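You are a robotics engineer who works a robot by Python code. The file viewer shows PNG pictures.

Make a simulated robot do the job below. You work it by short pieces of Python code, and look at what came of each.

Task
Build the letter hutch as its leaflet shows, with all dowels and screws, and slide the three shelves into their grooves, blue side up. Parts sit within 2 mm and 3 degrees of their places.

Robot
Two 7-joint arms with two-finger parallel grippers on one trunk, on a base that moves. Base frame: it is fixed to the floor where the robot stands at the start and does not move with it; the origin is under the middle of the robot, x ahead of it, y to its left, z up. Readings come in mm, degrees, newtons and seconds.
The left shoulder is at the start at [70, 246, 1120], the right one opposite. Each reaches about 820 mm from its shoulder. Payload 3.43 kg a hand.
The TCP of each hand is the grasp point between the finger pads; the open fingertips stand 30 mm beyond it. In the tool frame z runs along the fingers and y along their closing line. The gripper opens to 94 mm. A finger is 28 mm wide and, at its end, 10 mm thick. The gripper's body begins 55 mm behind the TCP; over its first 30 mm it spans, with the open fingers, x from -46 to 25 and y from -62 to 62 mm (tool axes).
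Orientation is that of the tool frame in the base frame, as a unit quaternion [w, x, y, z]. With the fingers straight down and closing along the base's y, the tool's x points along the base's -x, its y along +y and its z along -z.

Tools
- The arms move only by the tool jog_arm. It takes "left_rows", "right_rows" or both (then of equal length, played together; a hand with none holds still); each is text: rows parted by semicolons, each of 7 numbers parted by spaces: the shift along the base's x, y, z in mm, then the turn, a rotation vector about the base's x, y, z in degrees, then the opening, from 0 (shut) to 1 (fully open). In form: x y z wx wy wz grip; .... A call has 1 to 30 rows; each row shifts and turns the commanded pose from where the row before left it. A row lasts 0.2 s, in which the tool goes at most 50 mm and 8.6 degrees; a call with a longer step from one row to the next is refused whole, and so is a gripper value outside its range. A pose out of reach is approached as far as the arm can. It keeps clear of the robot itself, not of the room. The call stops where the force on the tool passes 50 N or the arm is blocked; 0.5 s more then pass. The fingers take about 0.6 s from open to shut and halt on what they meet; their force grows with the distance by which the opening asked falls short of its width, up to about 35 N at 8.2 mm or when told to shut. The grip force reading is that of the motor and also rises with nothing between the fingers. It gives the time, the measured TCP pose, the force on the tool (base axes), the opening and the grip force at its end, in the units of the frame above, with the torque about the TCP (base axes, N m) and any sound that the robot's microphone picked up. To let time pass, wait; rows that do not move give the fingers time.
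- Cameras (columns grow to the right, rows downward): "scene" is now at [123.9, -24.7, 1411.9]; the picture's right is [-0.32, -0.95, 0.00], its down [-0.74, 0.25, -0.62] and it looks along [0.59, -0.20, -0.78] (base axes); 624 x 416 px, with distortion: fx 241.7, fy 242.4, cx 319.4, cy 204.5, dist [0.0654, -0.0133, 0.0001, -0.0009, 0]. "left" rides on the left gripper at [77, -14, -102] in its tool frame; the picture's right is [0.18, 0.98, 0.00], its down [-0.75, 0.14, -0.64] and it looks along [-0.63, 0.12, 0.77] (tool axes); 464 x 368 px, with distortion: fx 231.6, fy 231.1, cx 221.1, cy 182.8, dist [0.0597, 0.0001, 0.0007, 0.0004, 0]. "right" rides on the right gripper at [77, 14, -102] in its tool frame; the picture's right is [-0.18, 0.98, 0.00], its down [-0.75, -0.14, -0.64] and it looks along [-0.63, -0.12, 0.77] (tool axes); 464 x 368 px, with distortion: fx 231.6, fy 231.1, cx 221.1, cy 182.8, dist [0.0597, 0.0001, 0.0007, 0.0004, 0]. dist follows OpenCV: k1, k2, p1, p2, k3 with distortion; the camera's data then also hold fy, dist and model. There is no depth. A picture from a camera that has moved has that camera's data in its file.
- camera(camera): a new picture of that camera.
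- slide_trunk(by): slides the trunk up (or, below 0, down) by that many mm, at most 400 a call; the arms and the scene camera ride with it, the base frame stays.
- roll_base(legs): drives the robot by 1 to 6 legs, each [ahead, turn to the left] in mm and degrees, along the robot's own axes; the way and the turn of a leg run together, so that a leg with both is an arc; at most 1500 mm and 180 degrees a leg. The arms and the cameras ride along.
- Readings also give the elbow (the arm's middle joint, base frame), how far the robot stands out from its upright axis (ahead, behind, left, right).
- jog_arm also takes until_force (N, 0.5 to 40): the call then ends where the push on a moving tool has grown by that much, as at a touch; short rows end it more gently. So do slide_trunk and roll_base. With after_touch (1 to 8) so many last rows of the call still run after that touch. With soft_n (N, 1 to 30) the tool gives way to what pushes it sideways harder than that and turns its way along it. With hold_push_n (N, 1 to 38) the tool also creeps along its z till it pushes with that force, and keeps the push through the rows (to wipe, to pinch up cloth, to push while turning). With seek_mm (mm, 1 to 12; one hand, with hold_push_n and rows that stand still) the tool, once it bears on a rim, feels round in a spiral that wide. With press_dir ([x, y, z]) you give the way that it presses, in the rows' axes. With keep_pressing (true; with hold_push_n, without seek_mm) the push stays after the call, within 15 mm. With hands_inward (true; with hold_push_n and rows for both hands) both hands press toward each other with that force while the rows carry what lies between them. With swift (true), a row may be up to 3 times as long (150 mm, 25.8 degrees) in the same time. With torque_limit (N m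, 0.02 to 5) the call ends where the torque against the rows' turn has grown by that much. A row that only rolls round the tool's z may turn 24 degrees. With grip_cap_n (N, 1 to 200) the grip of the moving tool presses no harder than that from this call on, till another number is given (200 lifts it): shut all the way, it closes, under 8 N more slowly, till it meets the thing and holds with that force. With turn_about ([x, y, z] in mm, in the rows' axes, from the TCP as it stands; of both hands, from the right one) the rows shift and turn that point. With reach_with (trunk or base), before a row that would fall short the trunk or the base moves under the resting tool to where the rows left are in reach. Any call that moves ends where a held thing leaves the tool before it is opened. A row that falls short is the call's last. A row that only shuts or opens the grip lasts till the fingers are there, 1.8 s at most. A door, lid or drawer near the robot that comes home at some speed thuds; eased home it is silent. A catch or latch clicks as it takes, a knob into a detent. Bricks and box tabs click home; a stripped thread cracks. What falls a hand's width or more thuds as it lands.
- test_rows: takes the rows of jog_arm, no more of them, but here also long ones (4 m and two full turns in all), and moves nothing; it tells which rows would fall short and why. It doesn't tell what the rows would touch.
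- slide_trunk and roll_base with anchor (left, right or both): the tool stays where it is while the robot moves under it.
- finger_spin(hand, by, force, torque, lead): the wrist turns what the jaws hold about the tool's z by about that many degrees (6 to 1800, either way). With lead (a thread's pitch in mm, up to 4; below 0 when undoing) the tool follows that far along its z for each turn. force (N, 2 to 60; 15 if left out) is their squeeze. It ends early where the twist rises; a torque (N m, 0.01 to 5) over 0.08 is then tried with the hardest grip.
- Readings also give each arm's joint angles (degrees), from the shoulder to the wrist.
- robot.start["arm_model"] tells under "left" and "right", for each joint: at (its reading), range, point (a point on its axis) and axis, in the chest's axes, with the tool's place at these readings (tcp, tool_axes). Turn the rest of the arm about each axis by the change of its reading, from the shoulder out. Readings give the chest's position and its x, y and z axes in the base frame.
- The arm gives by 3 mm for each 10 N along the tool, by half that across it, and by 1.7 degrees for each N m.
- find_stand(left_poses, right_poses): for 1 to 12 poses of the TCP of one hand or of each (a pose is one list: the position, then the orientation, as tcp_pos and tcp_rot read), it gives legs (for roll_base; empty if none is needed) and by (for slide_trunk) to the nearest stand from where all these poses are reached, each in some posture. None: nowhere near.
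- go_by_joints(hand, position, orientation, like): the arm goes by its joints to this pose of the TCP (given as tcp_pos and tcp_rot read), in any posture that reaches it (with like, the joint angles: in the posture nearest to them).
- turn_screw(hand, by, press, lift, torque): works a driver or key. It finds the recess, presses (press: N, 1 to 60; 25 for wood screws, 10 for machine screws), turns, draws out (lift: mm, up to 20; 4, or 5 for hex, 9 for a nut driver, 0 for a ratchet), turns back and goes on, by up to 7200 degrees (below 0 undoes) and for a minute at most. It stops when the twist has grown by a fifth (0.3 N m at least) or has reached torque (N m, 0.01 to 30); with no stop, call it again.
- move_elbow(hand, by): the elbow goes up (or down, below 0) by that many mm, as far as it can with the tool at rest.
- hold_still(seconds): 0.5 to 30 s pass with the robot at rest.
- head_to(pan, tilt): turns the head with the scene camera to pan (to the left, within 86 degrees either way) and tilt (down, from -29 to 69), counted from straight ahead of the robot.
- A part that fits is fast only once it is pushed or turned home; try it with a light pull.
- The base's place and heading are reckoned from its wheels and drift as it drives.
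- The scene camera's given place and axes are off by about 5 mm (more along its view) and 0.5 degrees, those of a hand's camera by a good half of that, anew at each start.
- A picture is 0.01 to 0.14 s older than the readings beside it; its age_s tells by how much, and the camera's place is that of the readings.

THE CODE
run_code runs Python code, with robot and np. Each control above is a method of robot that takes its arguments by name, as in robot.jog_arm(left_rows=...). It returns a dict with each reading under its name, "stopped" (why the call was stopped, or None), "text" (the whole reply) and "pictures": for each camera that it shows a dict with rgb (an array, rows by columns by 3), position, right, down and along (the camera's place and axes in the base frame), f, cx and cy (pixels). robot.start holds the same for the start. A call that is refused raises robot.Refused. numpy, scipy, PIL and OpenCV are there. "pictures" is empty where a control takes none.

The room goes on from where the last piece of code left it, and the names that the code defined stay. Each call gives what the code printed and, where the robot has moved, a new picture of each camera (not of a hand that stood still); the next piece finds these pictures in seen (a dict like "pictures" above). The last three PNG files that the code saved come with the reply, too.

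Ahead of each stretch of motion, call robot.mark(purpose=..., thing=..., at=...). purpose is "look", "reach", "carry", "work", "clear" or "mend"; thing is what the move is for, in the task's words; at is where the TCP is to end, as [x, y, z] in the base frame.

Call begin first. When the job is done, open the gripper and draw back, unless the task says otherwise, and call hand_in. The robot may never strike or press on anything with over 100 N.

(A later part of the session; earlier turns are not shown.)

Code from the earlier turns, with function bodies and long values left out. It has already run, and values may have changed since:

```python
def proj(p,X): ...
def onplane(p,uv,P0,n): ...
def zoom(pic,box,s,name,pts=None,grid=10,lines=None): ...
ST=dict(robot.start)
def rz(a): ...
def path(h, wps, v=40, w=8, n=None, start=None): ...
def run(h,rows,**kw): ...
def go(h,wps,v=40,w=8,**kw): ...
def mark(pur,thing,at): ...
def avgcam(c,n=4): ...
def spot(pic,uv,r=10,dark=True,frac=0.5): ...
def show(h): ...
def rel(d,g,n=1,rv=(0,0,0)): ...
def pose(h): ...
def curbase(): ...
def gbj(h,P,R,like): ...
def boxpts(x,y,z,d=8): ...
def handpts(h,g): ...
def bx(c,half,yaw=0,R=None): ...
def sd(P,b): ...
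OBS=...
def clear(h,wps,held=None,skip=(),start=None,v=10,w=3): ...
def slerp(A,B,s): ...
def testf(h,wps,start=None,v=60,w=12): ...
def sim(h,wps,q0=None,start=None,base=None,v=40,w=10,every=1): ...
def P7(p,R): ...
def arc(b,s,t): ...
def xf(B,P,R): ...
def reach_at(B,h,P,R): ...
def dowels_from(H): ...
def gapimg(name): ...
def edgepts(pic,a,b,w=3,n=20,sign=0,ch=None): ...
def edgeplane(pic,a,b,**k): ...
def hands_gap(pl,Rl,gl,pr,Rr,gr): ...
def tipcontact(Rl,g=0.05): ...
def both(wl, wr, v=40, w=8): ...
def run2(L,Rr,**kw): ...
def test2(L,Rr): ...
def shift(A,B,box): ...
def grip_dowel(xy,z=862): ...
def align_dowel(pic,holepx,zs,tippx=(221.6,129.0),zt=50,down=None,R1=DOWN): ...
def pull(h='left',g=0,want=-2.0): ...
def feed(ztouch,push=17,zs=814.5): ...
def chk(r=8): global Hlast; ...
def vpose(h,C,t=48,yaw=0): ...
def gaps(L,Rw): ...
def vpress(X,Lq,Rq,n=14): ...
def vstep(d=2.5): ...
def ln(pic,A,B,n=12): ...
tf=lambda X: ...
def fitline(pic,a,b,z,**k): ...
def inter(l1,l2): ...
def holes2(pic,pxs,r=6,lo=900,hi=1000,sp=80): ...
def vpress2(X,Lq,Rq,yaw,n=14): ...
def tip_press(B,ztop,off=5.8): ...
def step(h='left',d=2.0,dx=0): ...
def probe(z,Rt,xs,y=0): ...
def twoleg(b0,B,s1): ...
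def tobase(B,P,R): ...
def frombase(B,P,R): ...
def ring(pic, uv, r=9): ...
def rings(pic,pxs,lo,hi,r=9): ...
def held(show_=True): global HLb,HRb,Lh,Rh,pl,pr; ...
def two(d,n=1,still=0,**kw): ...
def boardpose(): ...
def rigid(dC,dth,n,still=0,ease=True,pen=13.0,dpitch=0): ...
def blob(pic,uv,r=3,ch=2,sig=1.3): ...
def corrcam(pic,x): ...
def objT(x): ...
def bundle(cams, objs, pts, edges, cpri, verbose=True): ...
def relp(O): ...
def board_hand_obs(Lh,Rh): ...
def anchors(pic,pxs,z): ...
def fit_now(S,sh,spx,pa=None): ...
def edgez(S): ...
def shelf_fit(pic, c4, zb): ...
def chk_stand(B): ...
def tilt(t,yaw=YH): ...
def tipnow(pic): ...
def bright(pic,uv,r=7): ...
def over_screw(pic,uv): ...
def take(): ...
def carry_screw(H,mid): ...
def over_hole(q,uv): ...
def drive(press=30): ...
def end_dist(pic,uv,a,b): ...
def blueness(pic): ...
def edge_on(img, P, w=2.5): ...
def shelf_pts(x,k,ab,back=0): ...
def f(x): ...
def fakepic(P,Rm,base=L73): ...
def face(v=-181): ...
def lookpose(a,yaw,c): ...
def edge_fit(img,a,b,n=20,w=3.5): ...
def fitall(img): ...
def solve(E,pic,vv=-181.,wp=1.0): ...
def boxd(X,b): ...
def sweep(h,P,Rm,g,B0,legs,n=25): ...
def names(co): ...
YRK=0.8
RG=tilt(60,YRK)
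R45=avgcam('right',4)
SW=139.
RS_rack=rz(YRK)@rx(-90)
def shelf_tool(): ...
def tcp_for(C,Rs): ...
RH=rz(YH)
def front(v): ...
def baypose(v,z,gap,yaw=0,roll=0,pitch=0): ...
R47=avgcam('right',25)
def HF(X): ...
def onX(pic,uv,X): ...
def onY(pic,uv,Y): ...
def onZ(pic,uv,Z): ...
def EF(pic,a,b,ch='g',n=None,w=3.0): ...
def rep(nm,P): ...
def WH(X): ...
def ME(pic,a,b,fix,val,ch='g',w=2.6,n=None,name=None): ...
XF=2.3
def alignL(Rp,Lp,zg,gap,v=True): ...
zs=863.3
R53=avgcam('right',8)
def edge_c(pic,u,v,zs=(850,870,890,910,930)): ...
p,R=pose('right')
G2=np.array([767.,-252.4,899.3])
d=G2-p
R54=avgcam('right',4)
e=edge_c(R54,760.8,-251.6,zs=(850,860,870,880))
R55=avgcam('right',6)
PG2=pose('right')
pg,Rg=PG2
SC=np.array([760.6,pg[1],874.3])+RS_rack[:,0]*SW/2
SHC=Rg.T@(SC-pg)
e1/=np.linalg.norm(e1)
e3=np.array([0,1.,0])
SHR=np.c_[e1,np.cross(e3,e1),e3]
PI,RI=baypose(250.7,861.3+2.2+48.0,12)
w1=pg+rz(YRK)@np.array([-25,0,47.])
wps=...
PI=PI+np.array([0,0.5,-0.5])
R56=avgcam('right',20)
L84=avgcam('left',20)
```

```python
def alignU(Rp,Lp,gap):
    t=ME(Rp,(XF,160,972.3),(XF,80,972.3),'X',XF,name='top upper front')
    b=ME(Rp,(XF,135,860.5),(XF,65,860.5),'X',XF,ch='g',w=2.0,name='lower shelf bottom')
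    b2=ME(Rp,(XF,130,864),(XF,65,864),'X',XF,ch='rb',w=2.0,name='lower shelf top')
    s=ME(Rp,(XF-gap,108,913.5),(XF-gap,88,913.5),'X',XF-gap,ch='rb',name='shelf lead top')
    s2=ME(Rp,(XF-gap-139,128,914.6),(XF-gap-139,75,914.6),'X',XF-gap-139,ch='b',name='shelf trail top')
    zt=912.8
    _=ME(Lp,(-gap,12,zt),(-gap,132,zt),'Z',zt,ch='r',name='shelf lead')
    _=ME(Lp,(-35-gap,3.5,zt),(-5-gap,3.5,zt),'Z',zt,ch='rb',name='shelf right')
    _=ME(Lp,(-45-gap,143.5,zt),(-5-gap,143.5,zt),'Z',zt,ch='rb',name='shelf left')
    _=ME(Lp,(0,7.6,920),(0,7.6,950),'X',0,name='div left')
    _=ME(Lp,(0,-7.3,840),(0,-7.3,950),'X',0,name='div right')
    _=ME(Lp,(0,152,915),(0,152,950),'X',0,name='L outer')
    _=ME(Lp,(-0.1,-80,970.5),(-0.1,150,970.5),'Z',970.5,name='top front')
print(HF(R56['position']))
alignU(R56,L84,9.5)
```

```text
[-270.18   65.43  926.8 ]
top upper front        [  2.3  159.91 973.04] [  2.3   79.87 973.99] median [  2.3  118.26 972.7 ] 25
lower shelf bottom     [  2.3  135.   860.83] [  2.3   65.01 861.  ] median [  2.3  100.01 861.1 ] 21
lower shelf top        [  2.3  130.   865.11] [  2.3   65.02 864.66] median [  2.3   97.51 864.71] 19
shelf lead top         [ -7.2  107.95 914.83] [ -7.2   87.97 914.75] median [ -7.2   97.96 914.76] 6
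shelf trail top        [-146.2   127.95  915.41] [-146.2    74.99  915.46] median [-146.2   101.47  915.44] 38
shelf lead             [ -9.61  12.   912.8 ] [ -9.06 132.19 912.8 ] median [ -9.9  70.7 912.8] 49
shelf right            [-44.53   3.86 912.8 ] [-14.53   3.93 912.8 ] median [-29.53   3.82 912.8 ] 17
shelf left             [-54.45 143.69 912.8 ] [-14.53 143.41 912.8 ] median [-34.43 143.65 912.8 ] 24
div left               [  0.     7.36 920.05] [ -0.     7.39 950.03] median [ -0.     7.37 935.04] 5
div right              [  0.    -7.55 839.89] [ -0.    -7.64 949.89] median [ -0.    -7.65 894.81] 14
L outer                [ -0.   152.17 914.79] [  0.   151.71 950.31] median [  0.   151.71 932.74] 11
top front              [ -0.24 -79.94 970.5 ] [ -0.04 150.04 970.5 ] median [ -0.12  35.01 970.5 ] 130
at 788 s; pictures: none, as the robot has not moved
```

```python
r=run('right',rel(RH@np.array([6.5,-1.1,-1.2]),0.0,1))
show('right')
R57=avgcam('right',20); L85=avgcam('left',20)
alignU(R57,L85,3)
```

```text
right pos [356.08 232.38 910.65] read [356.19 231.52 910.  ] z [0.878, 0.478, -0.001] y [-0.002, 0.005, 1.0] F [-0.78  0.35 -0.2 ] Tq [-0.03  0.04 -0.02] open 7.6 35.1 
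   j [16.5, 3.0, 89.9, 95.4, -98.0, 86.7, -27.9] elb [ 242.24 -189.9   923.9 ] stop None
top upper front        [  2.3  159.94 972.83] [  2.3   80.   972.32] median [  2.3  120.04 972.56] 27
lower shelf bottom     [  2.3  135.   860.66] [  2.3   65.   860.68] median [  2.3  100.   860.77] 21
lower shelf top        [  2.3  130.   864.56] [  2.3   65.01 864.4 ] median [  2.3   97.51 864.42] 19
shelf lead top         [ -0.7  108.01 913.15] [ -0.7   88.01 913.1 ] median [ -0.7   98.01 913.08] 6
shelf trail top        [-139.7   128.06  913.74] [-139.7    75.01  913.92] median [-139.7   101.53  913.81] 38
shelf lead             [ -3.96  12.03 912.8 ] [ -4.38 131.42 912.8 ] median [ -4.38  71.69 912.8 ] 48
shelf right            [-37.99   3.38 912.8 ] [ -8.02   3.7  912.8 ] median [-23.     3.51 912.8 ] 16
shelf left             [-48.32 142.29 912.8 ] [ -8.46 142.11 912.8 ] median [-28.41 142.11 912.8 ] 23
div left               [ -0.     7.31 920.06] [ -0.     7.42 950.03] median [ -0.     7.36 935.04] 5
div right              [ -0.    -7.59 839.88] [  0.    -7.66 949.88] median [ -0.    -7.67 894.78] 14
L outer                [ -0.   152.05 914.94] [  0.   151.69 950.33] median [  0.   151.73 932.74] 11
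top front              [ -0.25 -79.93 970.5 ] [ -0.07 150.02 970.5 ] median [ -0.14  35.01 970.5 ] 130
at 788 s; pictures: scene, right
```

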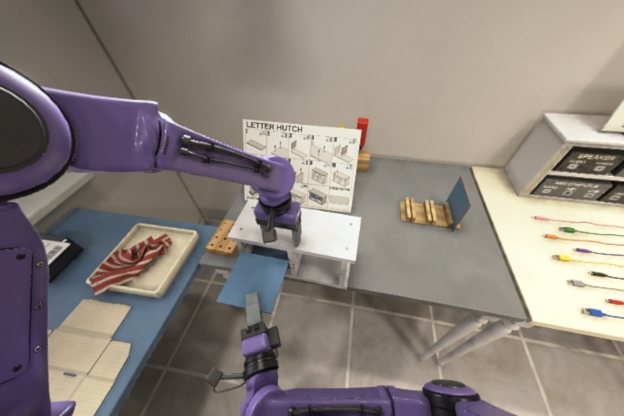

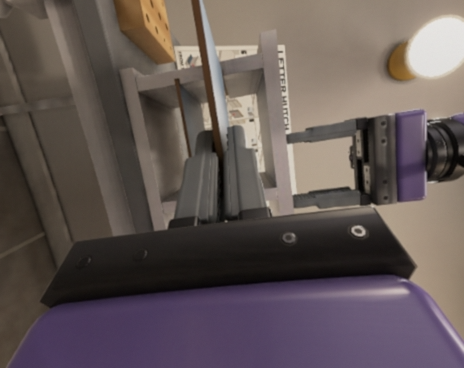

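```python
rows=rel(RH@np.array([1.5,-1.0,-0.2]),0.0,1,rv=(0.25,0,0))+rel(RH@np.array([15.,0,0]),0.0,7)
mark('work','slide the second shelf into its grooves',pose('right')[0]+RH[:,0]*143)
r=run('right',rows,until_force=4)
show('right')
L86=avgcam('left',12)
zoom(L86,(170,10,400,140),6,'b.png')
```

```text
right pos [372.77 231.21 910.36] read [372.31 231.39 910.2 ] z [0.879, 0.477, 0.003] y [-0.002, -0.004, 1.0] F [-0.13  0.06 -0.3 ] Tq [-0.01  0.06 -0.05] open 7.6 35.5 
   j [18.6, 3.9, 90.5, 95.2, -95.8, 85.6, -26.1] elb [ 257.04 -191.61  928.6 ] stop None
at 790 s; pictures: scene, right, b.png
```

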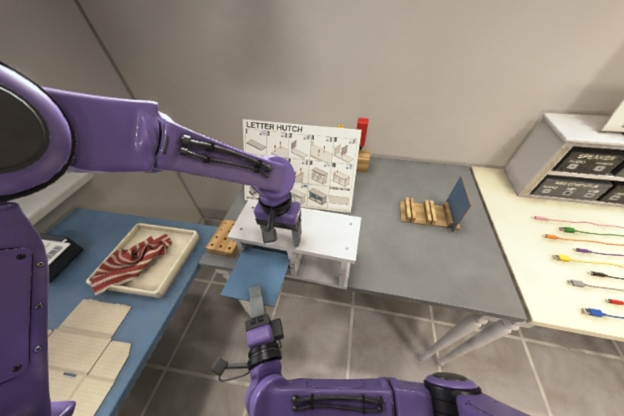

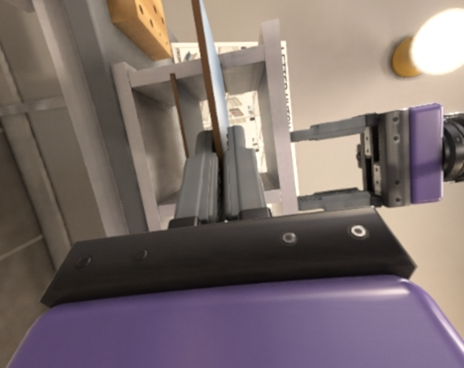

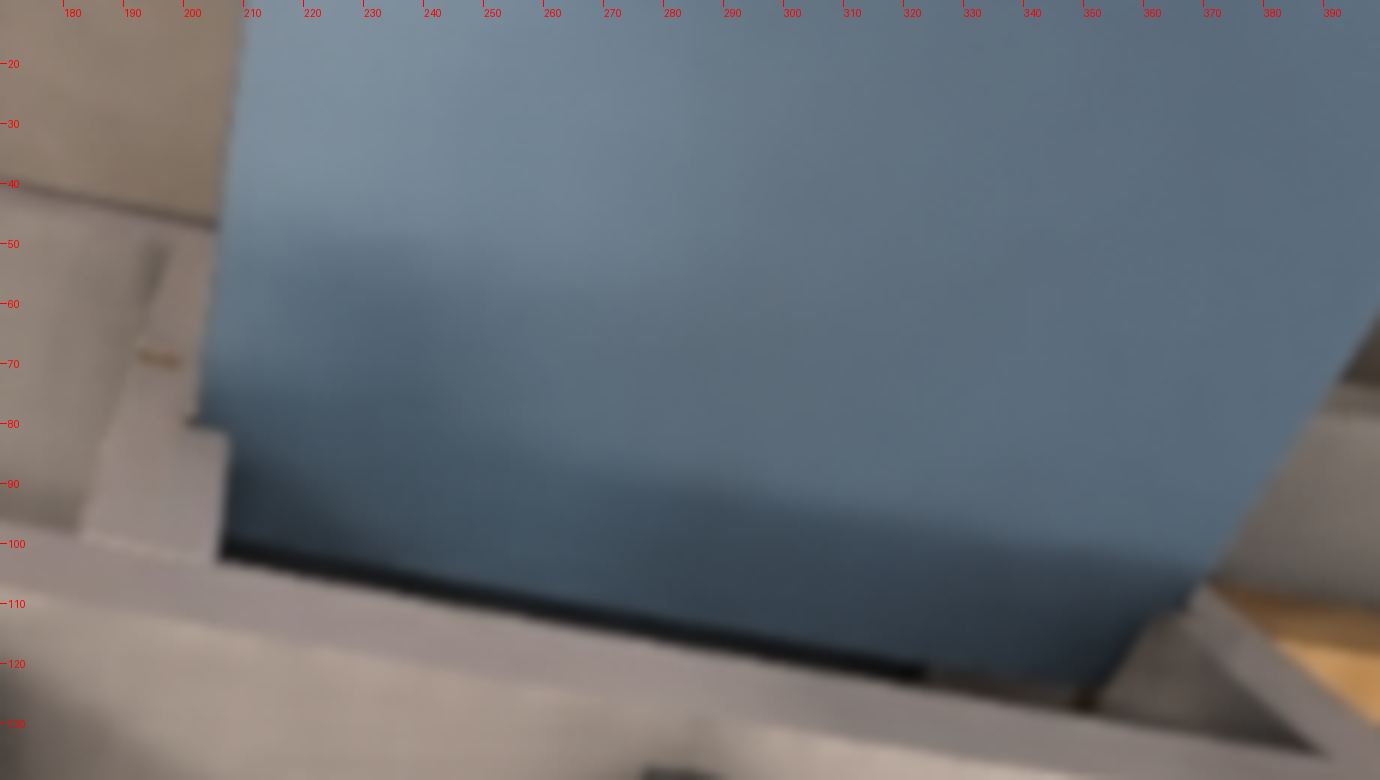

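```python
r=run('right',rel(RH@np.array([120.,0,-0.3]),0.0,8),until_force=12)
show('right'); show('left')
L87=avgcam('left',25)
zu=911.4
a=ME(L87,(-6.5,6,zu),(-6.5,22,zu),'Z',zu,ch='rb',name='trail R')
b=ME(L87,(-6.5,72,zu),(-6.5,128,zu),'Z',zu,ch='rb',name='trail L')
b=ME(L87,(-7.2,72,zu),(-7.2,128,zu),'Z',zu,ch='r',name='trail L')
_=ME(L87,(0,4.2,zu+1.2),(0,5.6,zu+1.2),'Z',zu+1.2,ch='r',name='mouth top div')
_=ME(L87,(0,139.4,zu+1.2),(0,140.6,zu+1.2),'Z',zu+1.2,ch='r',name='mouth top L')
zoom(L87,(170,10,400,140),6,'b.png',pts=[proj(L87,WH(x)) for x in [(-6.5,2.8,zu),(-6.5,142,zu)]])
```

```text
right pos [492.16 228.32 909.24] read [492.4 228.  909.3] z [0.88, 0.475, 0.003] y [-0.003, -0.002, 1.0] F [-0.21 -0.29 -1.4 ] Tq [-0.07  0.03 -0.07] open 7.6 35.2 
   j [30.0, 6.6, 96.5, 88.6, -81.9, 73.8, -16.4] elb [ 316.66 -194.01  955.4 ] stop None
left pos [ 512.19  198.48 1001.22] read [ 513.16  197.63 1002.  ] z [0.002, -0.001, -1.0] y [0.026, 1.0, -0.001] F [-1.09  1.72 13.5 ] Tq [-0.04  0.14 -0.03] open 65.8 0.0 
   j [140.2, 2.0, 25.2, 102.0, -11.6, -51.7, 38.9] elb [ 278.05  303.93 1410.7 ] stop None
trail R                [ -7.81   6.09 911.4 ] [ -7.13  22.01 911.4 ] median [ -7.29  14.03 911.4 ] 6
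trail L                [ -7.21  71.85 911.4 ] [ -7.71 127.5  911.4 ] median [ -7.4   99.74 911.4 ] 22
trail L                [ -8.89  71.65 911.4 ] [ -5.43 115.32 911.4 ] median [ -8.76  92.83 911.4 ] 17
mouth top div          [ -0.39   4.23 912.6 ] [ -0.34   5.62 912.6 ] median [ -0.36   4.93 912.6 ] 2
mouth top L            [ -0.45 139.19 912.6 ] [ -0.49 140.37 912.6 ] median [ -0.47 139.78 912.6 ] 2
at 796 s; pictures: scene, right, b.png
```

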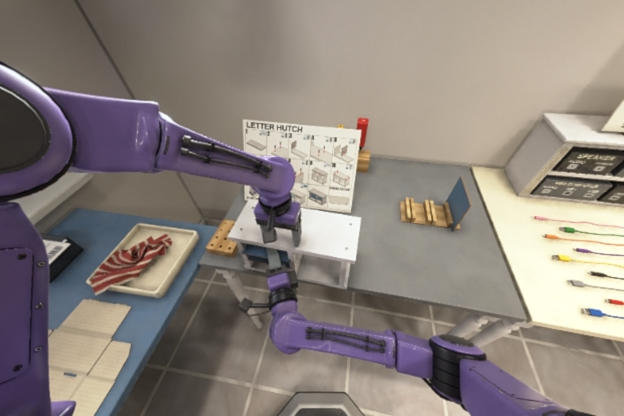

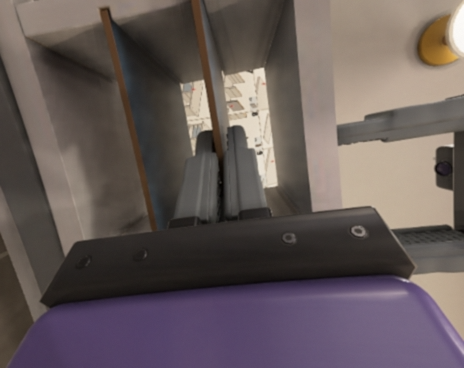

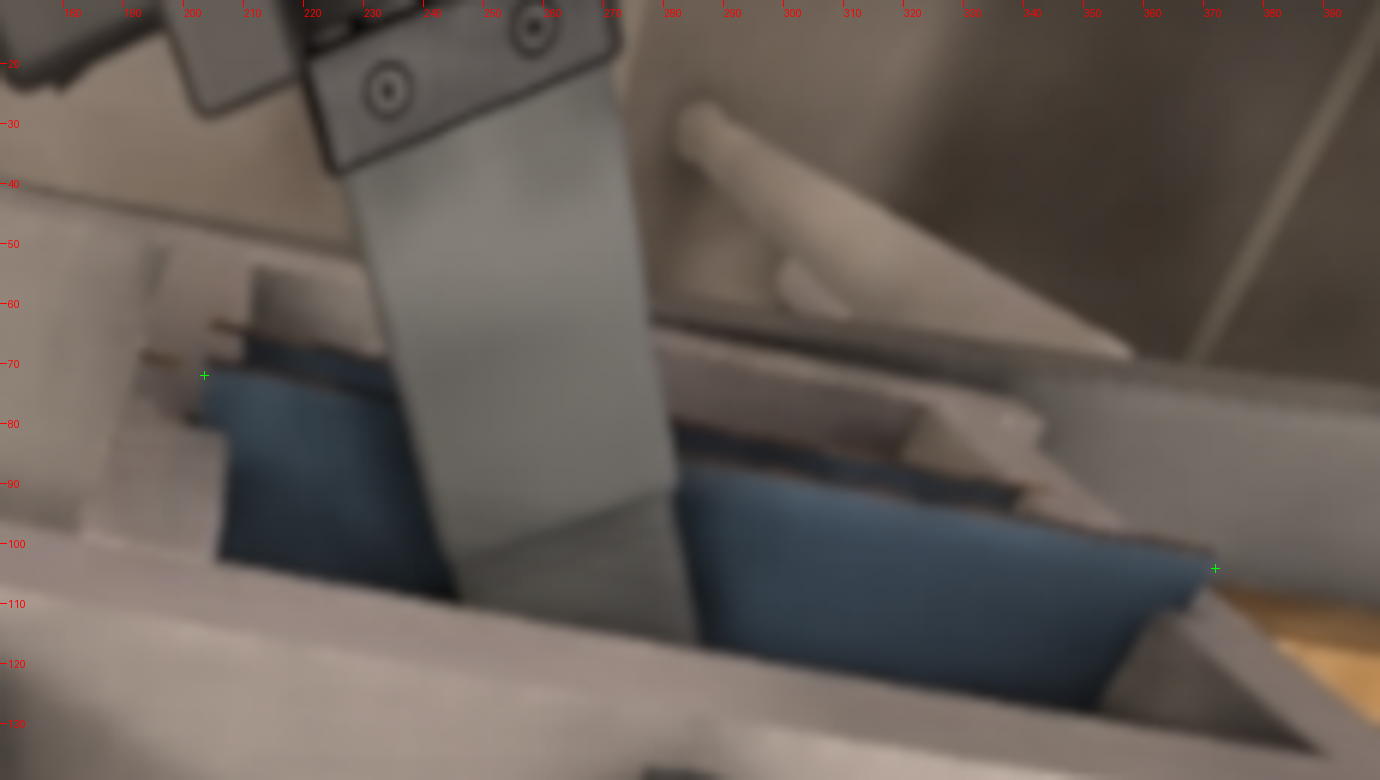

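```python
r=run('right',rel(RH@np.array([7.9,0,0.]),0.0,2),until_force=10)
show('right')
L88=avgcam('left',25)
a=ME(L88,(0,10,zu),(0,20,zu),'Z',zu,ch='rb',name='trail R')
b=ME(L88,(0,72,zu),(0,128,zu),'Z',zu,ch='rb',name='trail L')
b=ME(L88,(0,72,zu),(0,110,zu),'Z',zu,ch='b',name='trail L')
zoom(L88,(185,55,245,105),14,'a.png',grid=5,pts=[proj(L88,WH(x)) for x in [(0,2.8,zu),(0,20,zu)]])
zoom(L88,(310,75,380,125),14,'b.png',grid=5,pts=[proj(L88,WH(x)) for x in [(0,110,zu),(0,142,zu)]])
```

```text
right pos [498.65 227.49 910.54] read [498.01 227.05 910.7 ] z [0.879, 0.476, 0.0] y [0.001, -0.002, 1.0] F [-0.05  0.41 -2.  ] Tq [-0.07  0.05  0.  ] open 7.6 35.5 
   j [30.1, 6.7, 97.5, 88.3, -81.2, 72.4, -16.0] elb [ 315.72 -194.36  954.  ] stop None
trail R                [  0.15   9.99 911.4 ] [  0.28  20.   911.4 ] median [  0.14  15.   911.4 ] 4
trail L                [  0.25  72.05 911.4 ] [ -0.04 127.99 911.4 ] median [  0.17 100.08 911.4 ] 21
trail L                [ -0.55  71.89 911.4 ] [ -1.19 109.6  911.4 ] median [ -0.65  90.9  911.4 ] 14
at 797 s; pictures: scene, right, a.png, b.png
```

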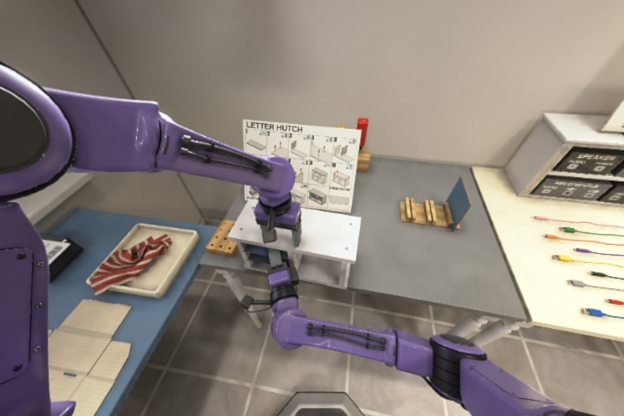

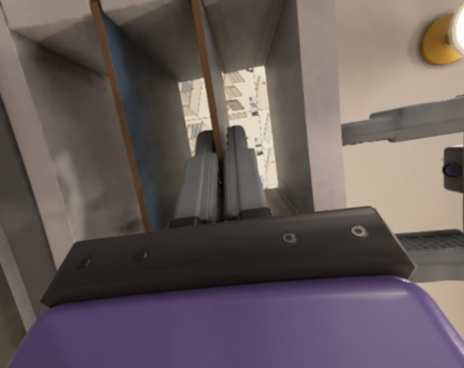

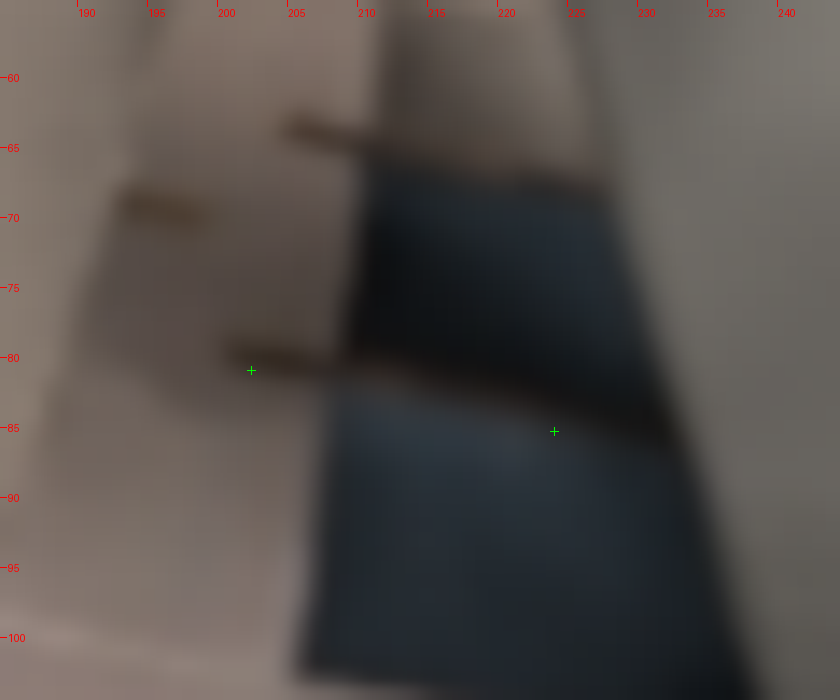

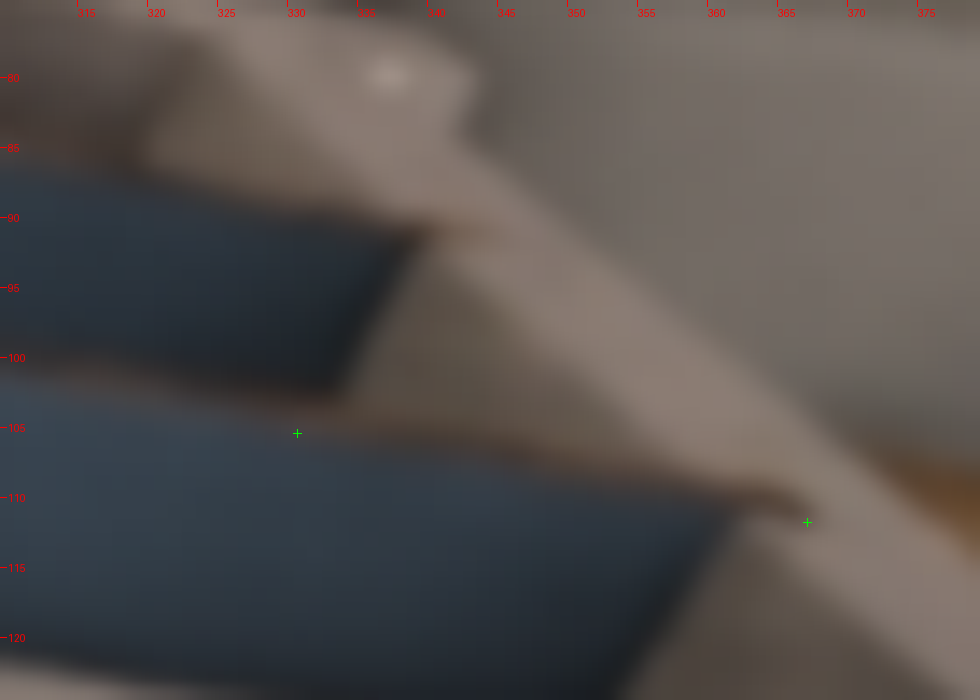

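```python
p,R=pose('right')
G3=np.array([768.,-322.,899.3]); pre3=G3-62*RG[:,2]
p1=p-RH[:,0]*60
wps=[((405,130,905),R,0.25),((410,-30,895),slerp(RG,R,0.85),0.3),((490,-170,905),slerp(RG,R,0.5),0.3),((600,-285,925),slerp(RG,R,0.15),0.3),(pre3,RG,0.3)]
clear('right',wps,start=(p1,R))
tt=testf('right',[(p1,R,0.2)]+wps); print(tt)
if tt.startswith('every'):
    mark('clear','second shelf',p1)
    r=run('right',rel((0,0,0),0.2,2)+rel(RH@np.array([-60.,0,0]),0.2,3))
    show('right')
    R58=avgcam('right',8)
    mark('reach','third shelf',G3)
    r=go('right',wps,v=45,w=8)
    show('right')
    L89=avgcam('left',25)
    b=ME(L89,(0,12,zu),(0,128,zu),'Z',zu,ch='rb',name='upper trail')
    b=ME(L89,(0,12,zs),(0,128,zs),'Z',zs,ch='rb',name='lower trail')
    _=ME(L89,(-0.1,-80,970.5),(-0.1,150,970.5),'Z',970.5,name='top front')
    zoom(L89,(170,10,400,140),6,'b.png')
    R59=avgcam('right',8)
    print(edge_c(R59,761.8,-321))
    zoom(R59,(150,0,330,225),4,'a.png')
```

```text
clear ('hand', 'hutch') (np.float64(24.6), [436.0, 220.0, 910.0])
   clear ('hand', 'rack') (np.float64(17.0), [714.0, -323.0, 930.0])
every row is in reach
right pos [440.73 228.89 909.6 ] read [440.35 228.81 909.8 ] z [0.879, 0.477, 0.002] y [-0.002, -0.001, 1.0] F [0.32 1.41 0.1 ] Tq [0.01 0.   0.  ] open 18.7 0.0 
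   j [24.8, 5.9, 94.6, 92.7, -87.6, 78.7, -21.1] elb [ 289.77 -193.72  939.1 ] stop None
right pos [ 714.71 -323.78  932.26] read [ 714.88 -324.25  932.5 ] z [0.866, 0.012, -0.5] y [-0.013, 1.0, 0.001] F [-0.17 -0.39  0.  ] Tq [-0.   -0.02 -0.02] open 28.6 0.1 
   j [45.8, 79.4, 109.5, 103.0, -0.5, 37.2, -106.4] elb [ 282.55 -484.1  1160.4 ] stop None
upper trail            [  0.46  11.99 911.4 ] [  0.06 128.03 911.4 ] median [  0.37  70.08 911.4 ] 46
lower trail            [ -0.05  12.   863.3 ] [  0.31 128.1  863.3 ] median [  0.09  70.   863.3 ] 39
top front              [ -0.2  -79.95 970.5 ] [ -0.05 150.03 970.5 ] median [ -0.11  35.02 970.5 ] 130
[[ 761.8  -321.17  849.97    1.4 ]
 [ 761.8  -320.91  870.02    1.69]
 [ 761.8  -320.82  890.03    1.81]
 [ 761.8  -320.82  910.03    1.84]
 [ 761.8  -320.81  930.03    1.88]]
at 802 s; pictures: scene, right, b.png, a.png
```

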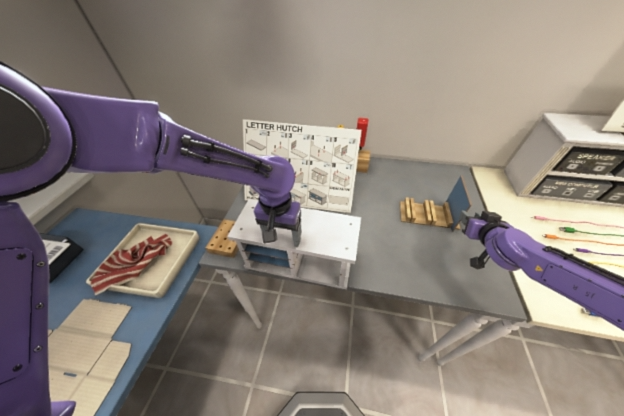

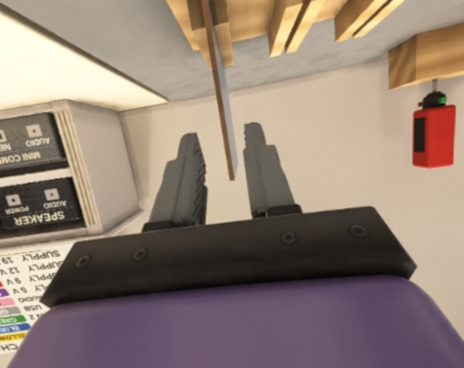

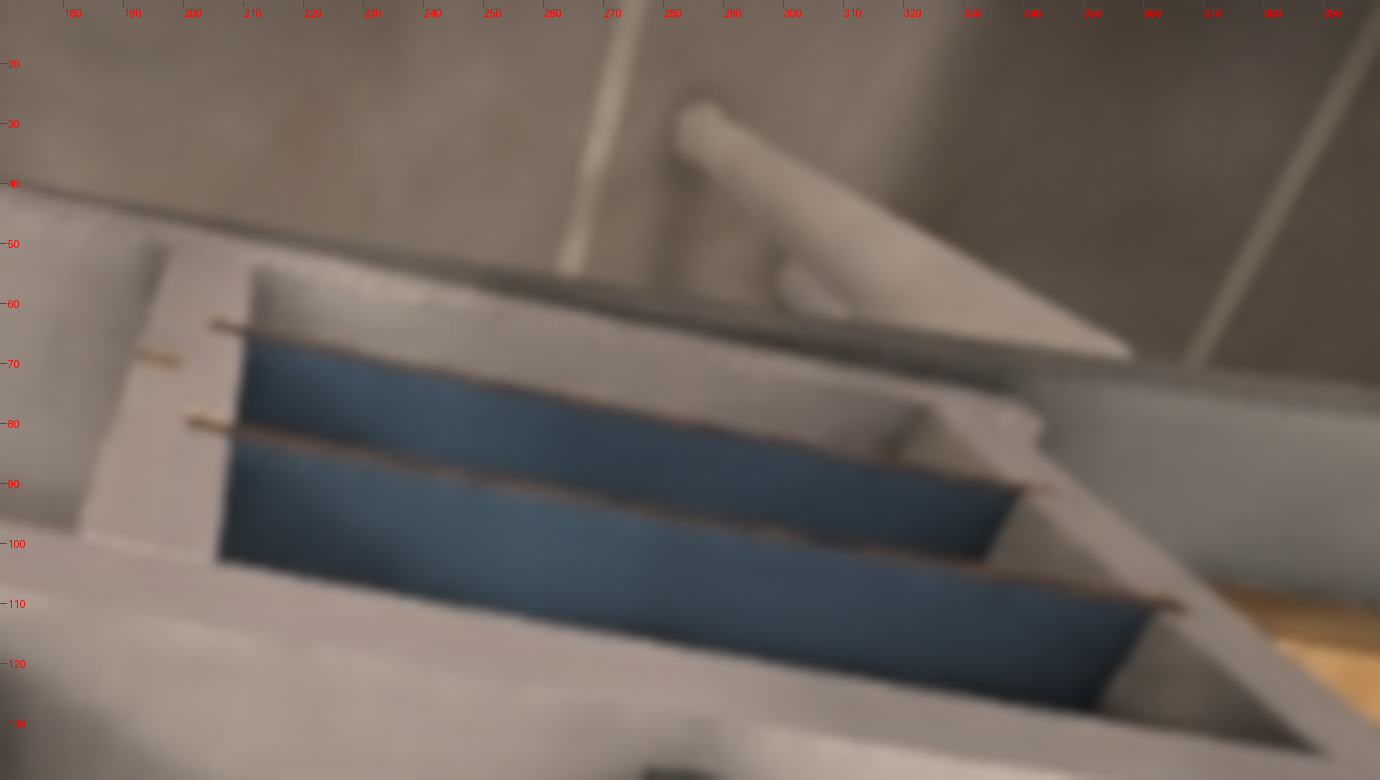

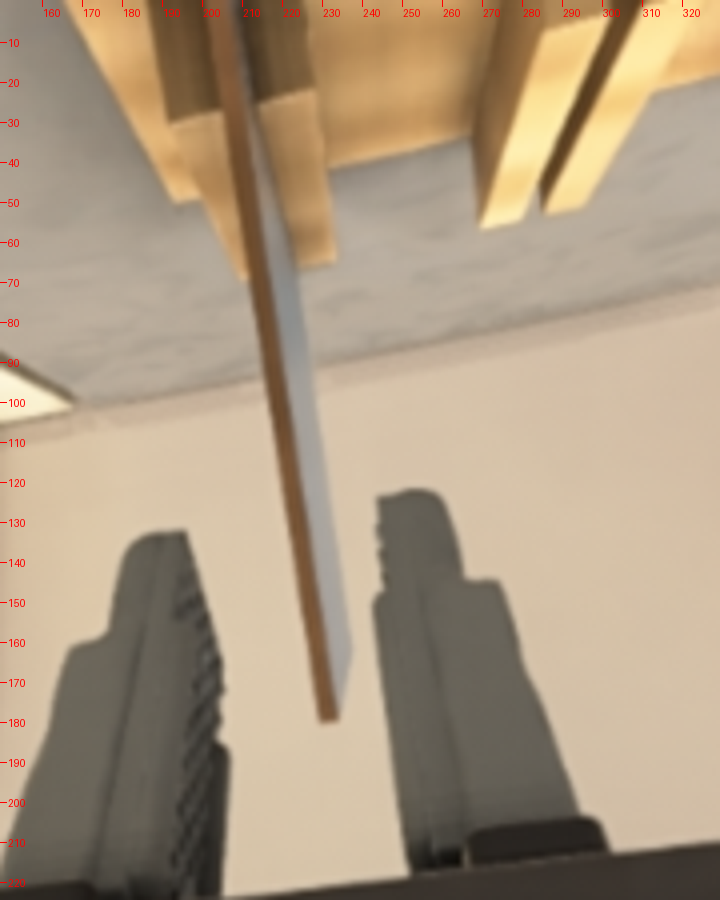

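```python
p,R=pose('right')
G3=np.array([768.,-322.2,899.3])
d=G3-p
r=run('right',rel(d*0.6,0.25,2)+rel(d*0.4,0.2,2)+rel((0,0,0),0.2,1))
show('right')
R60=avgcam('right',4)
e=edge_c(R60,761.8,-320.8,zs=(850,860,870,880)); print(e)
off=e[:,3].mean()-1.8
if abs(off)<2.5:
    r=run('right',rel((0,off if abs(off)>0.5 else 0,0),0.0,1)+rel((0,0,0),0.0,2)); show('right'); PG3=pose('right')
    pg,Rg=PG3
    SC=np.array([761.6,pg[1],874.3])+RS_rack[:,0]*SW/2
    SHC=Rg.T@(SC-pg); SHC[1]=0
    e1=Rg.T@RS_rack[:,0]; e1[1]=0; e1/=np.linalg.norm(e1); e3=np.array([0,1.,0]); SHR=np.c_[e1,np.cross(e3,e1),e3]
    print(SHC)
    PI,RI=baypose(106.5,886.6,12,roll=0.1)
    print(PI,RI)
    OBS.pop('rack')
    w1=pg+rz(YRK)@np.array([-25,0,47.])
    wps=[(w1,Rg,0.),((660,-285,950),slerp(Rg,RI,0.08),0.),((555,-225,928),slerp(Rg,RI,0.35),0.),((430,-172,892),slerp(Rg,RI,0.68),0.),((335,-115,882),slerp(Rg,RI,0.88),0.),((312,-10,884),slerp(Rg,RI,0.97),0.),(PI+[-14,-25,0],RI,0.),(PI,RI,0.)]
    clear('right',wps[1:-2],held=shelf_tool(),start=(w1,Rg))
    clear('right',wps[1:],held=shelf_tool(),start=(w1,Rg))
    print(testf('right',wps)); print(len(path('right',wps,v=40,w=8)))
    print([proj(L89,WH(x)).round(1) for x in [(0,-142,887),(-12,-142,887),(-30,-142,887),(0,-2,887)]])
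zoom(L89,(0,0,230,120),6,'a.png')
```

```text
right pos [ 767.3  -321.22  899.37] read [ 767.32 -320.5   899.  ] z [0.867, 0.011, -0.499] y [-0.012, 1.0, 0.002] F [ 0.17 -0.15 -0.9 ] Tq [ 0.   -0.04 -0.02] open 18.7 0.1 
   j [49.0, 68.0, 107.2, 86.8, 1.3, 31.5, -108.4] elb [ 320.54 -454.41 1125.7 ] stop None
[[ 761.8  -321.47  849.88    0.46]
 [ 761.8  -321.36  859.9     0.59]
 [ 761.8  -321.37  869.9     0.59]
 [ 761.8  -321.25  879.93    0.73]]
right pos [ 766.49 -323.17  898.88] read [ 766.42 -323.74  899.6 ] z [0.868, 0.015, -0.497] y [-0.015, 1.0, 0.005] F [0.22 1.37 0.8 ] Tq [ 0.02 -0.03 -0.02] open 7.7 35.5 
   j [48.8, 68.2, 107.3, 86.9, 1.1, 31.3, -108.0] elb [ 320.05 -449.24 1122.3 ] stop None
[-10.78   0.    68.29]
[343.09  86.16 886.56] [[-0.47 -0.    0.88]
 [ 0.88 -0.    0.47]
 [ 0.    1.    0.  ]]
   clear ('held', 'rackbase') (np.float64(16.2), [733.0, -320.0, 946.0])
   clear ('held', 'hutch') (np.float64(22.7), [329.0, -86.0, 883.0])
   clear ('held', 'rackbase') (np.float64(16.2), [733.0, -320.0, 946.0])
   clear ('held', 'hutch') (np.float64(12.1), [343.0, 86.0, 887.0])
every row is in reach
22
[array([10.8, 27.5]), array([3.1, 6.8]), array([-10.3, -28.9]), array([198.6,  70.8])]
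at 804 s; pictures: scene, right, a.png
```

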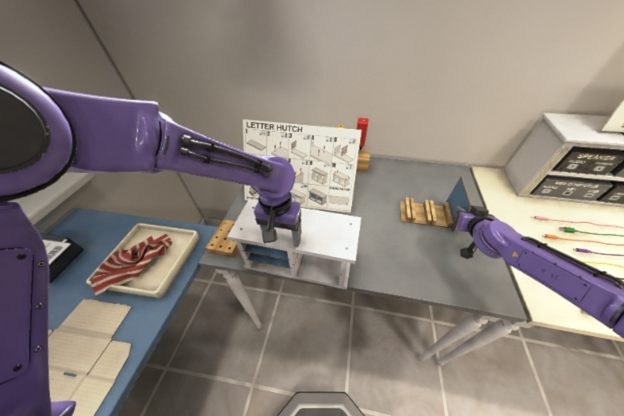

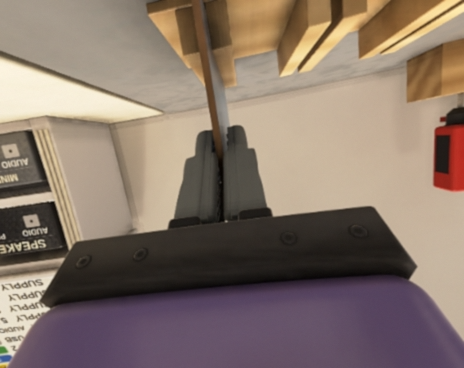

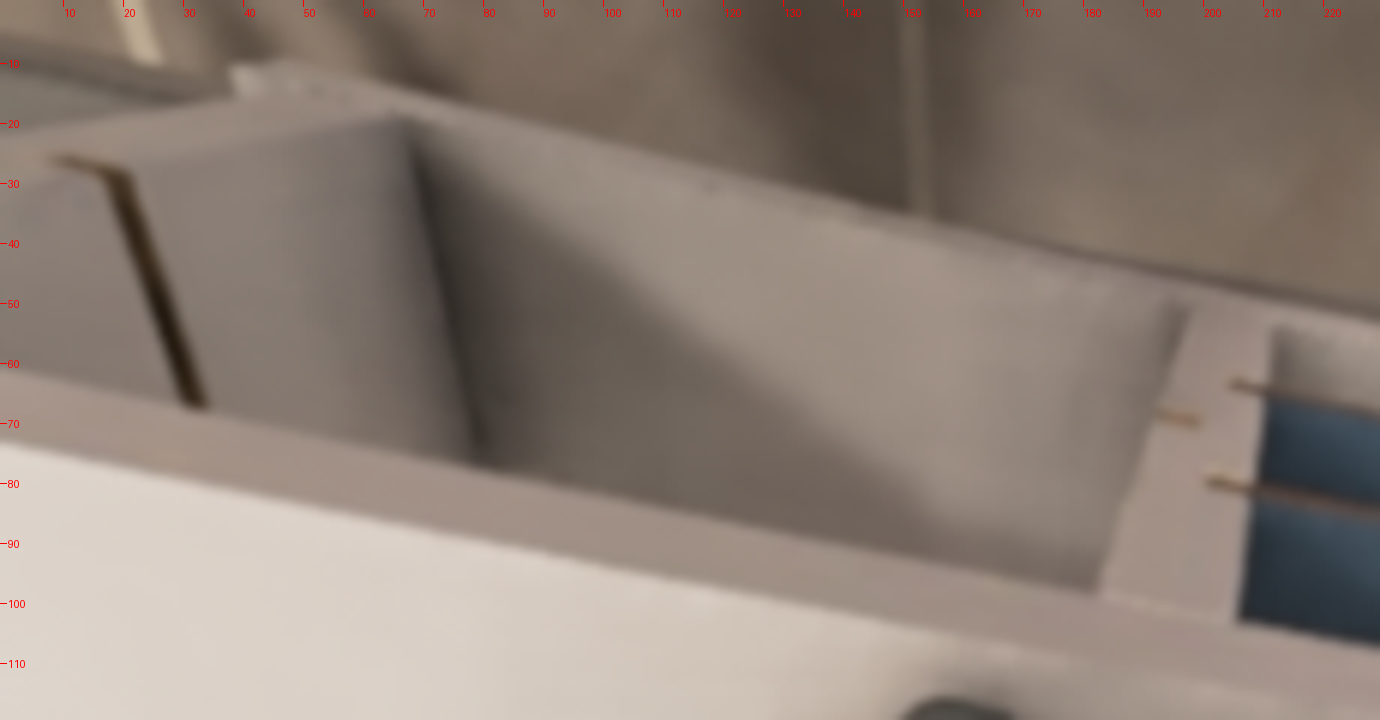

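```python
PI=PI+np.array([0,-0.5,0]); wps[-1]=(PI,RI,0.)
mark('carry','third shelf to the right grooves',PI)
r=run('right',rel(rz(YRK)@np.array([-25,0.4,47]),0.0,3))
show('right')
if abs(ST['right_force'][2])<2.5 and ST['right_opening']>6.5:
    r=go('right',wps[1:],v=40,w=8)
    show('right')
R61=avgcam('right',20); L90=avgcam('left',20)
zoom(R61,(150,0,330,225),5,'a.png')
zoom(L90,(0,0,230,120),6,'b.png')
```

```text
right pos [ 741.08 -321.08  945.55] read [ 740.38 -320.35  946.7 ] z [0.867, 0.014, -0.498] y [-0.015, 1.0, 0.002] F [-0.15 -0.17 -1.  ] Tq [-0.04  0.04  0.01] open 7.7 35.1 
   j [52.8, 76.2, 105.6, 98.4, 5.3, 36.6, -111.9] elb [ 298.86 -474.95 1153.  ] stop None
right pos [342.62  86.07 888.62] read [342.53  86.28 888.9 ] z [0.879, 0.477, -0.002] y [0.002, 0.001, 1.0] F [ 0.64  0.57 -0.1 ] Tq [0.   0.05 0.  ] open 7.7 35.1 
   j [12.9, 30.7, 85.7, 116.3, -106.7, 89.3, -21.0] elb [ 249.46 -327.56  949.1 ] stop None
at 810 s; pictures: scene, right, a.png, b.png
```

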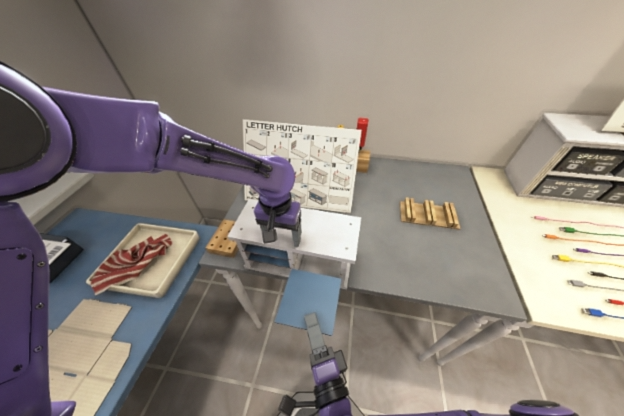

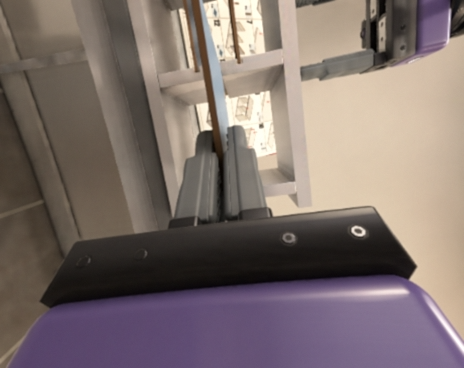

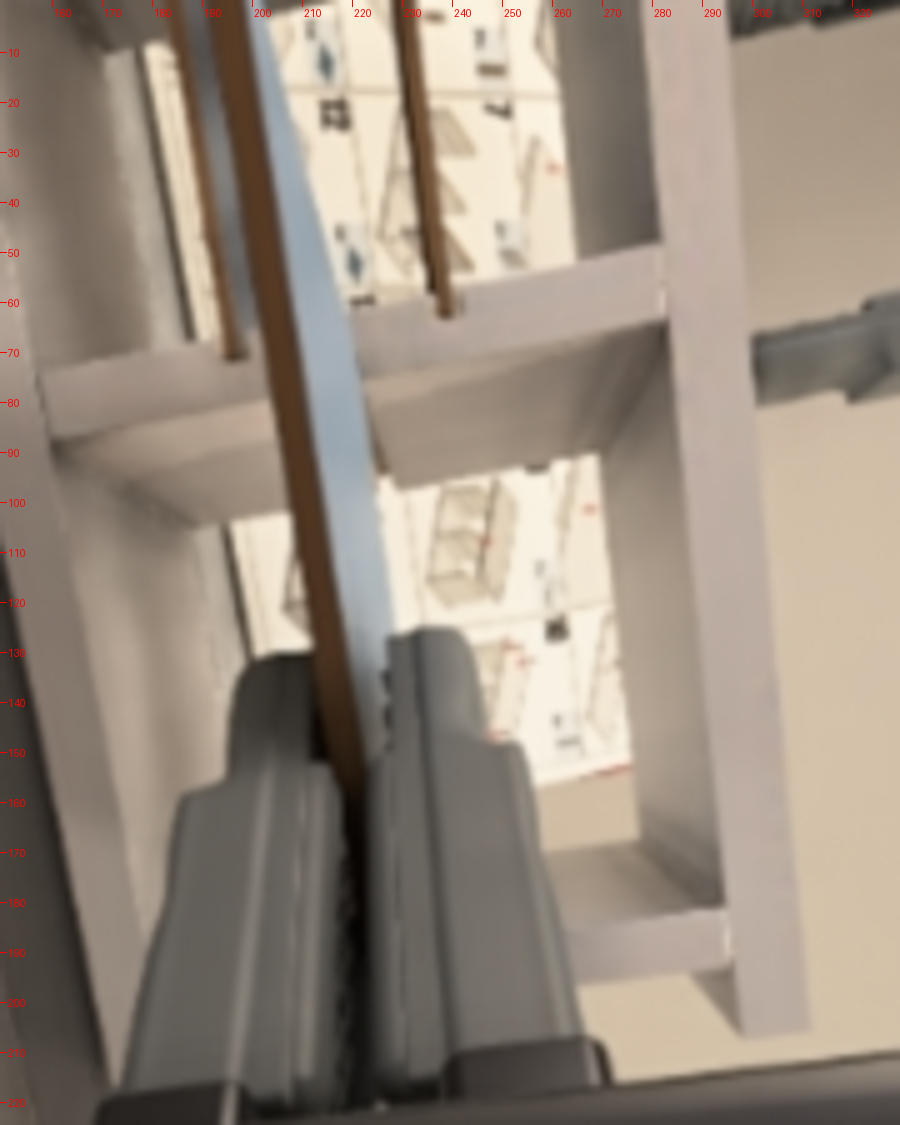

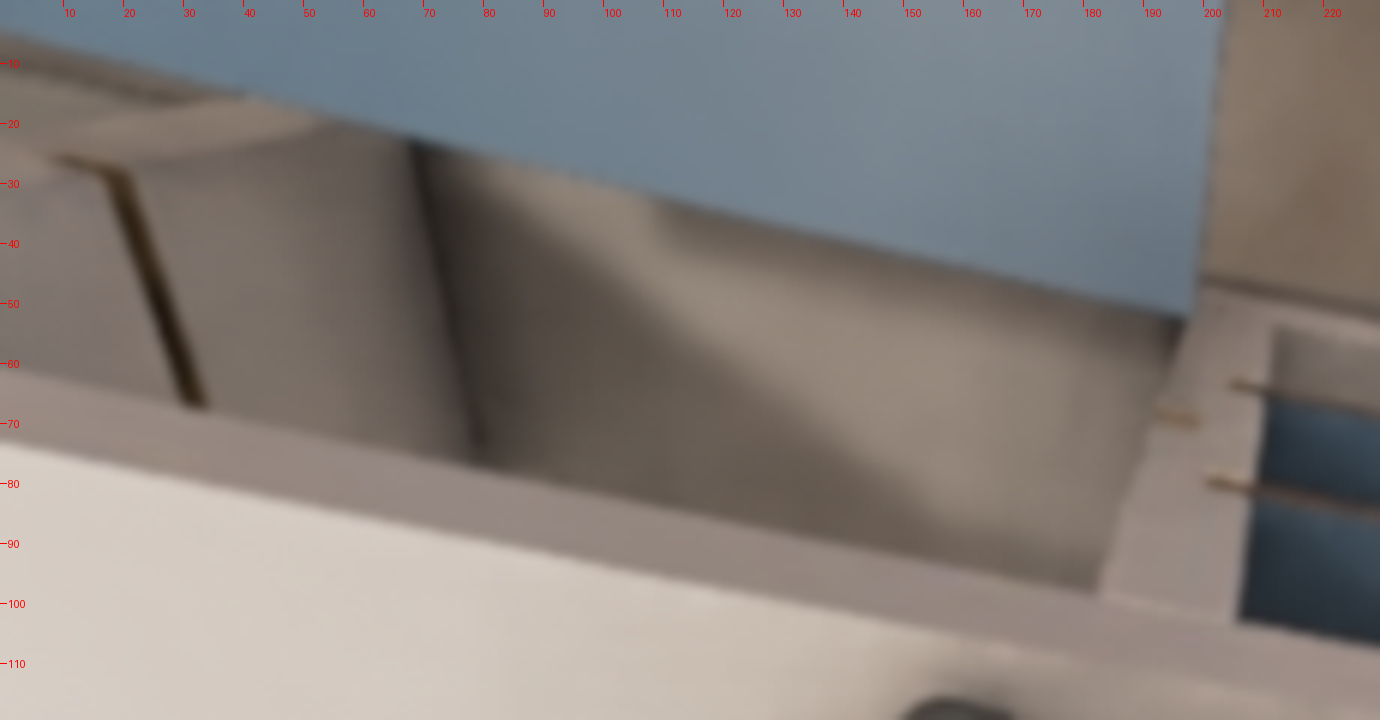

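```python
def alignR(Rp,Lp,gap,dz=0):
    t=ME(Rp,(XF,-15,972.3),(XF,-160,972.3),'X',XF,name='top upper front')
    b=ME(Rp,(XF,50,912.5),(XF,12,912.5),'X',XF,ch='b',w=2.0,name='upper L shelf top')
    b2=ME(Rp,(XF,55,860.8),(XF,12,860.8),'X',XF,ch='b',w=2.0,name='lower L shelf bottom')
    s=ME(Rp,(XF-gap,-36,889+dz),(XF-gap,-56,889+dz),'X',XF-gap,ch='rb',name='shelf lead top')
    s2=ME(Rp,(XF-gap-139,-16,890+dz),(XF-gap-139,-70,890+dz),'X',XF-gap-139,ch='b',name='shelf trail top')
    zt=887.5+dz
    _=ME(Lp,(-gap,-12,zt),(-gap,-130,zt),'Z',zt,ch='rb',name='shelf lead')
    _=ME(Lp,(-35-gap,-2.5,zt),(-5-gap,-2.5,zt),'Z',zt,ch='rb',name='shelf left')
    _=ME(Lp,(0,7.6,920),(0,7.6,950),'X',0,name='div left')
    _=ME(Lp,(0,-7.3,895),(0,-7.3,950),'X',0,name='div right')
    _=ME(Lp,(-0.1,-120,970.5),(-0.1,150,970.5),'Z',970.5,name='top front')
print(HF(R61['position']))
alignR(R61,L90,12.5,1.5)
# height of the divider's right groove between the two left ones, from the left picture
for nm,uv in (('R',(196.3,69.4)),('low',(207.3,64.2)),('up',(204.2,80.2))): print(nm,onX(L89,spot(L89,uv,2),0), onX(L89,uv,0))
zoom(R47,(250,170,300,205),16,'a.png',grid=5)
R58=R58; zoom(R58,(150,100,400,230),5,'b.png')
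```

```text
[-273.32  -81.74  903.  ]
top upper front        [  2.3  -14.98 972.1 ] [   2.3  -159.96  971.19] median [  2.3  -87.45 971.5 ] 43
upper L shelf top      [  2.3   50.14 911.15] [  2.3   12.12 911.11] median [  2.3   32.7  911.16] 12
lower L shelf bottom   [  2.3   55.03 860.22] [  2.3   12.02 860.12] median [  2.3   33.53 860.11] 14
shelf lead top         [-10.2  -35.94 888.99] [-10.2  -55.97 889.32] median [-10.2  -45.96 889.19] 6
shelf trail top        [-149.2   -15.97  891.15] [-149.2   -69.99  891.2 ] median [-149.2   -42.99  891.16] 39
shelf lead             [-13.57 -11.81 889.  ] [ -13.15 -129.62  889.  ] median [-13.33 -70.68 889.  ] 57
shelf left             [-47.33  -4.04 889.  ] [-17.36  -3.85 889.  ] median [-32.36  -3.81 889.  ] 16
div left               [  0.     7.16 920.09] [ -0.     7.31 950.05] median [  0.     7.25 935.07] 5
div right              [  0.    -7.88 894.78] [  0.    -7.78 949.84] median [  0.    -7.75 922.27] 8
top front              [  -0.61 -119.67  970.5 ] [ -0.06 150.03 970.5 ] median [ -0.12  18.35 970.5 ] 158
R [  0.    -4.53 884.02] [  0.    -4.21 884.39]
low [ -0.     4.23 860.33] [  0.     4.28 860.51]
up [  0.     3.83 909.46] [ -0.     4.   908.67]
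at 810 s; pictures: a.png, b.png
```

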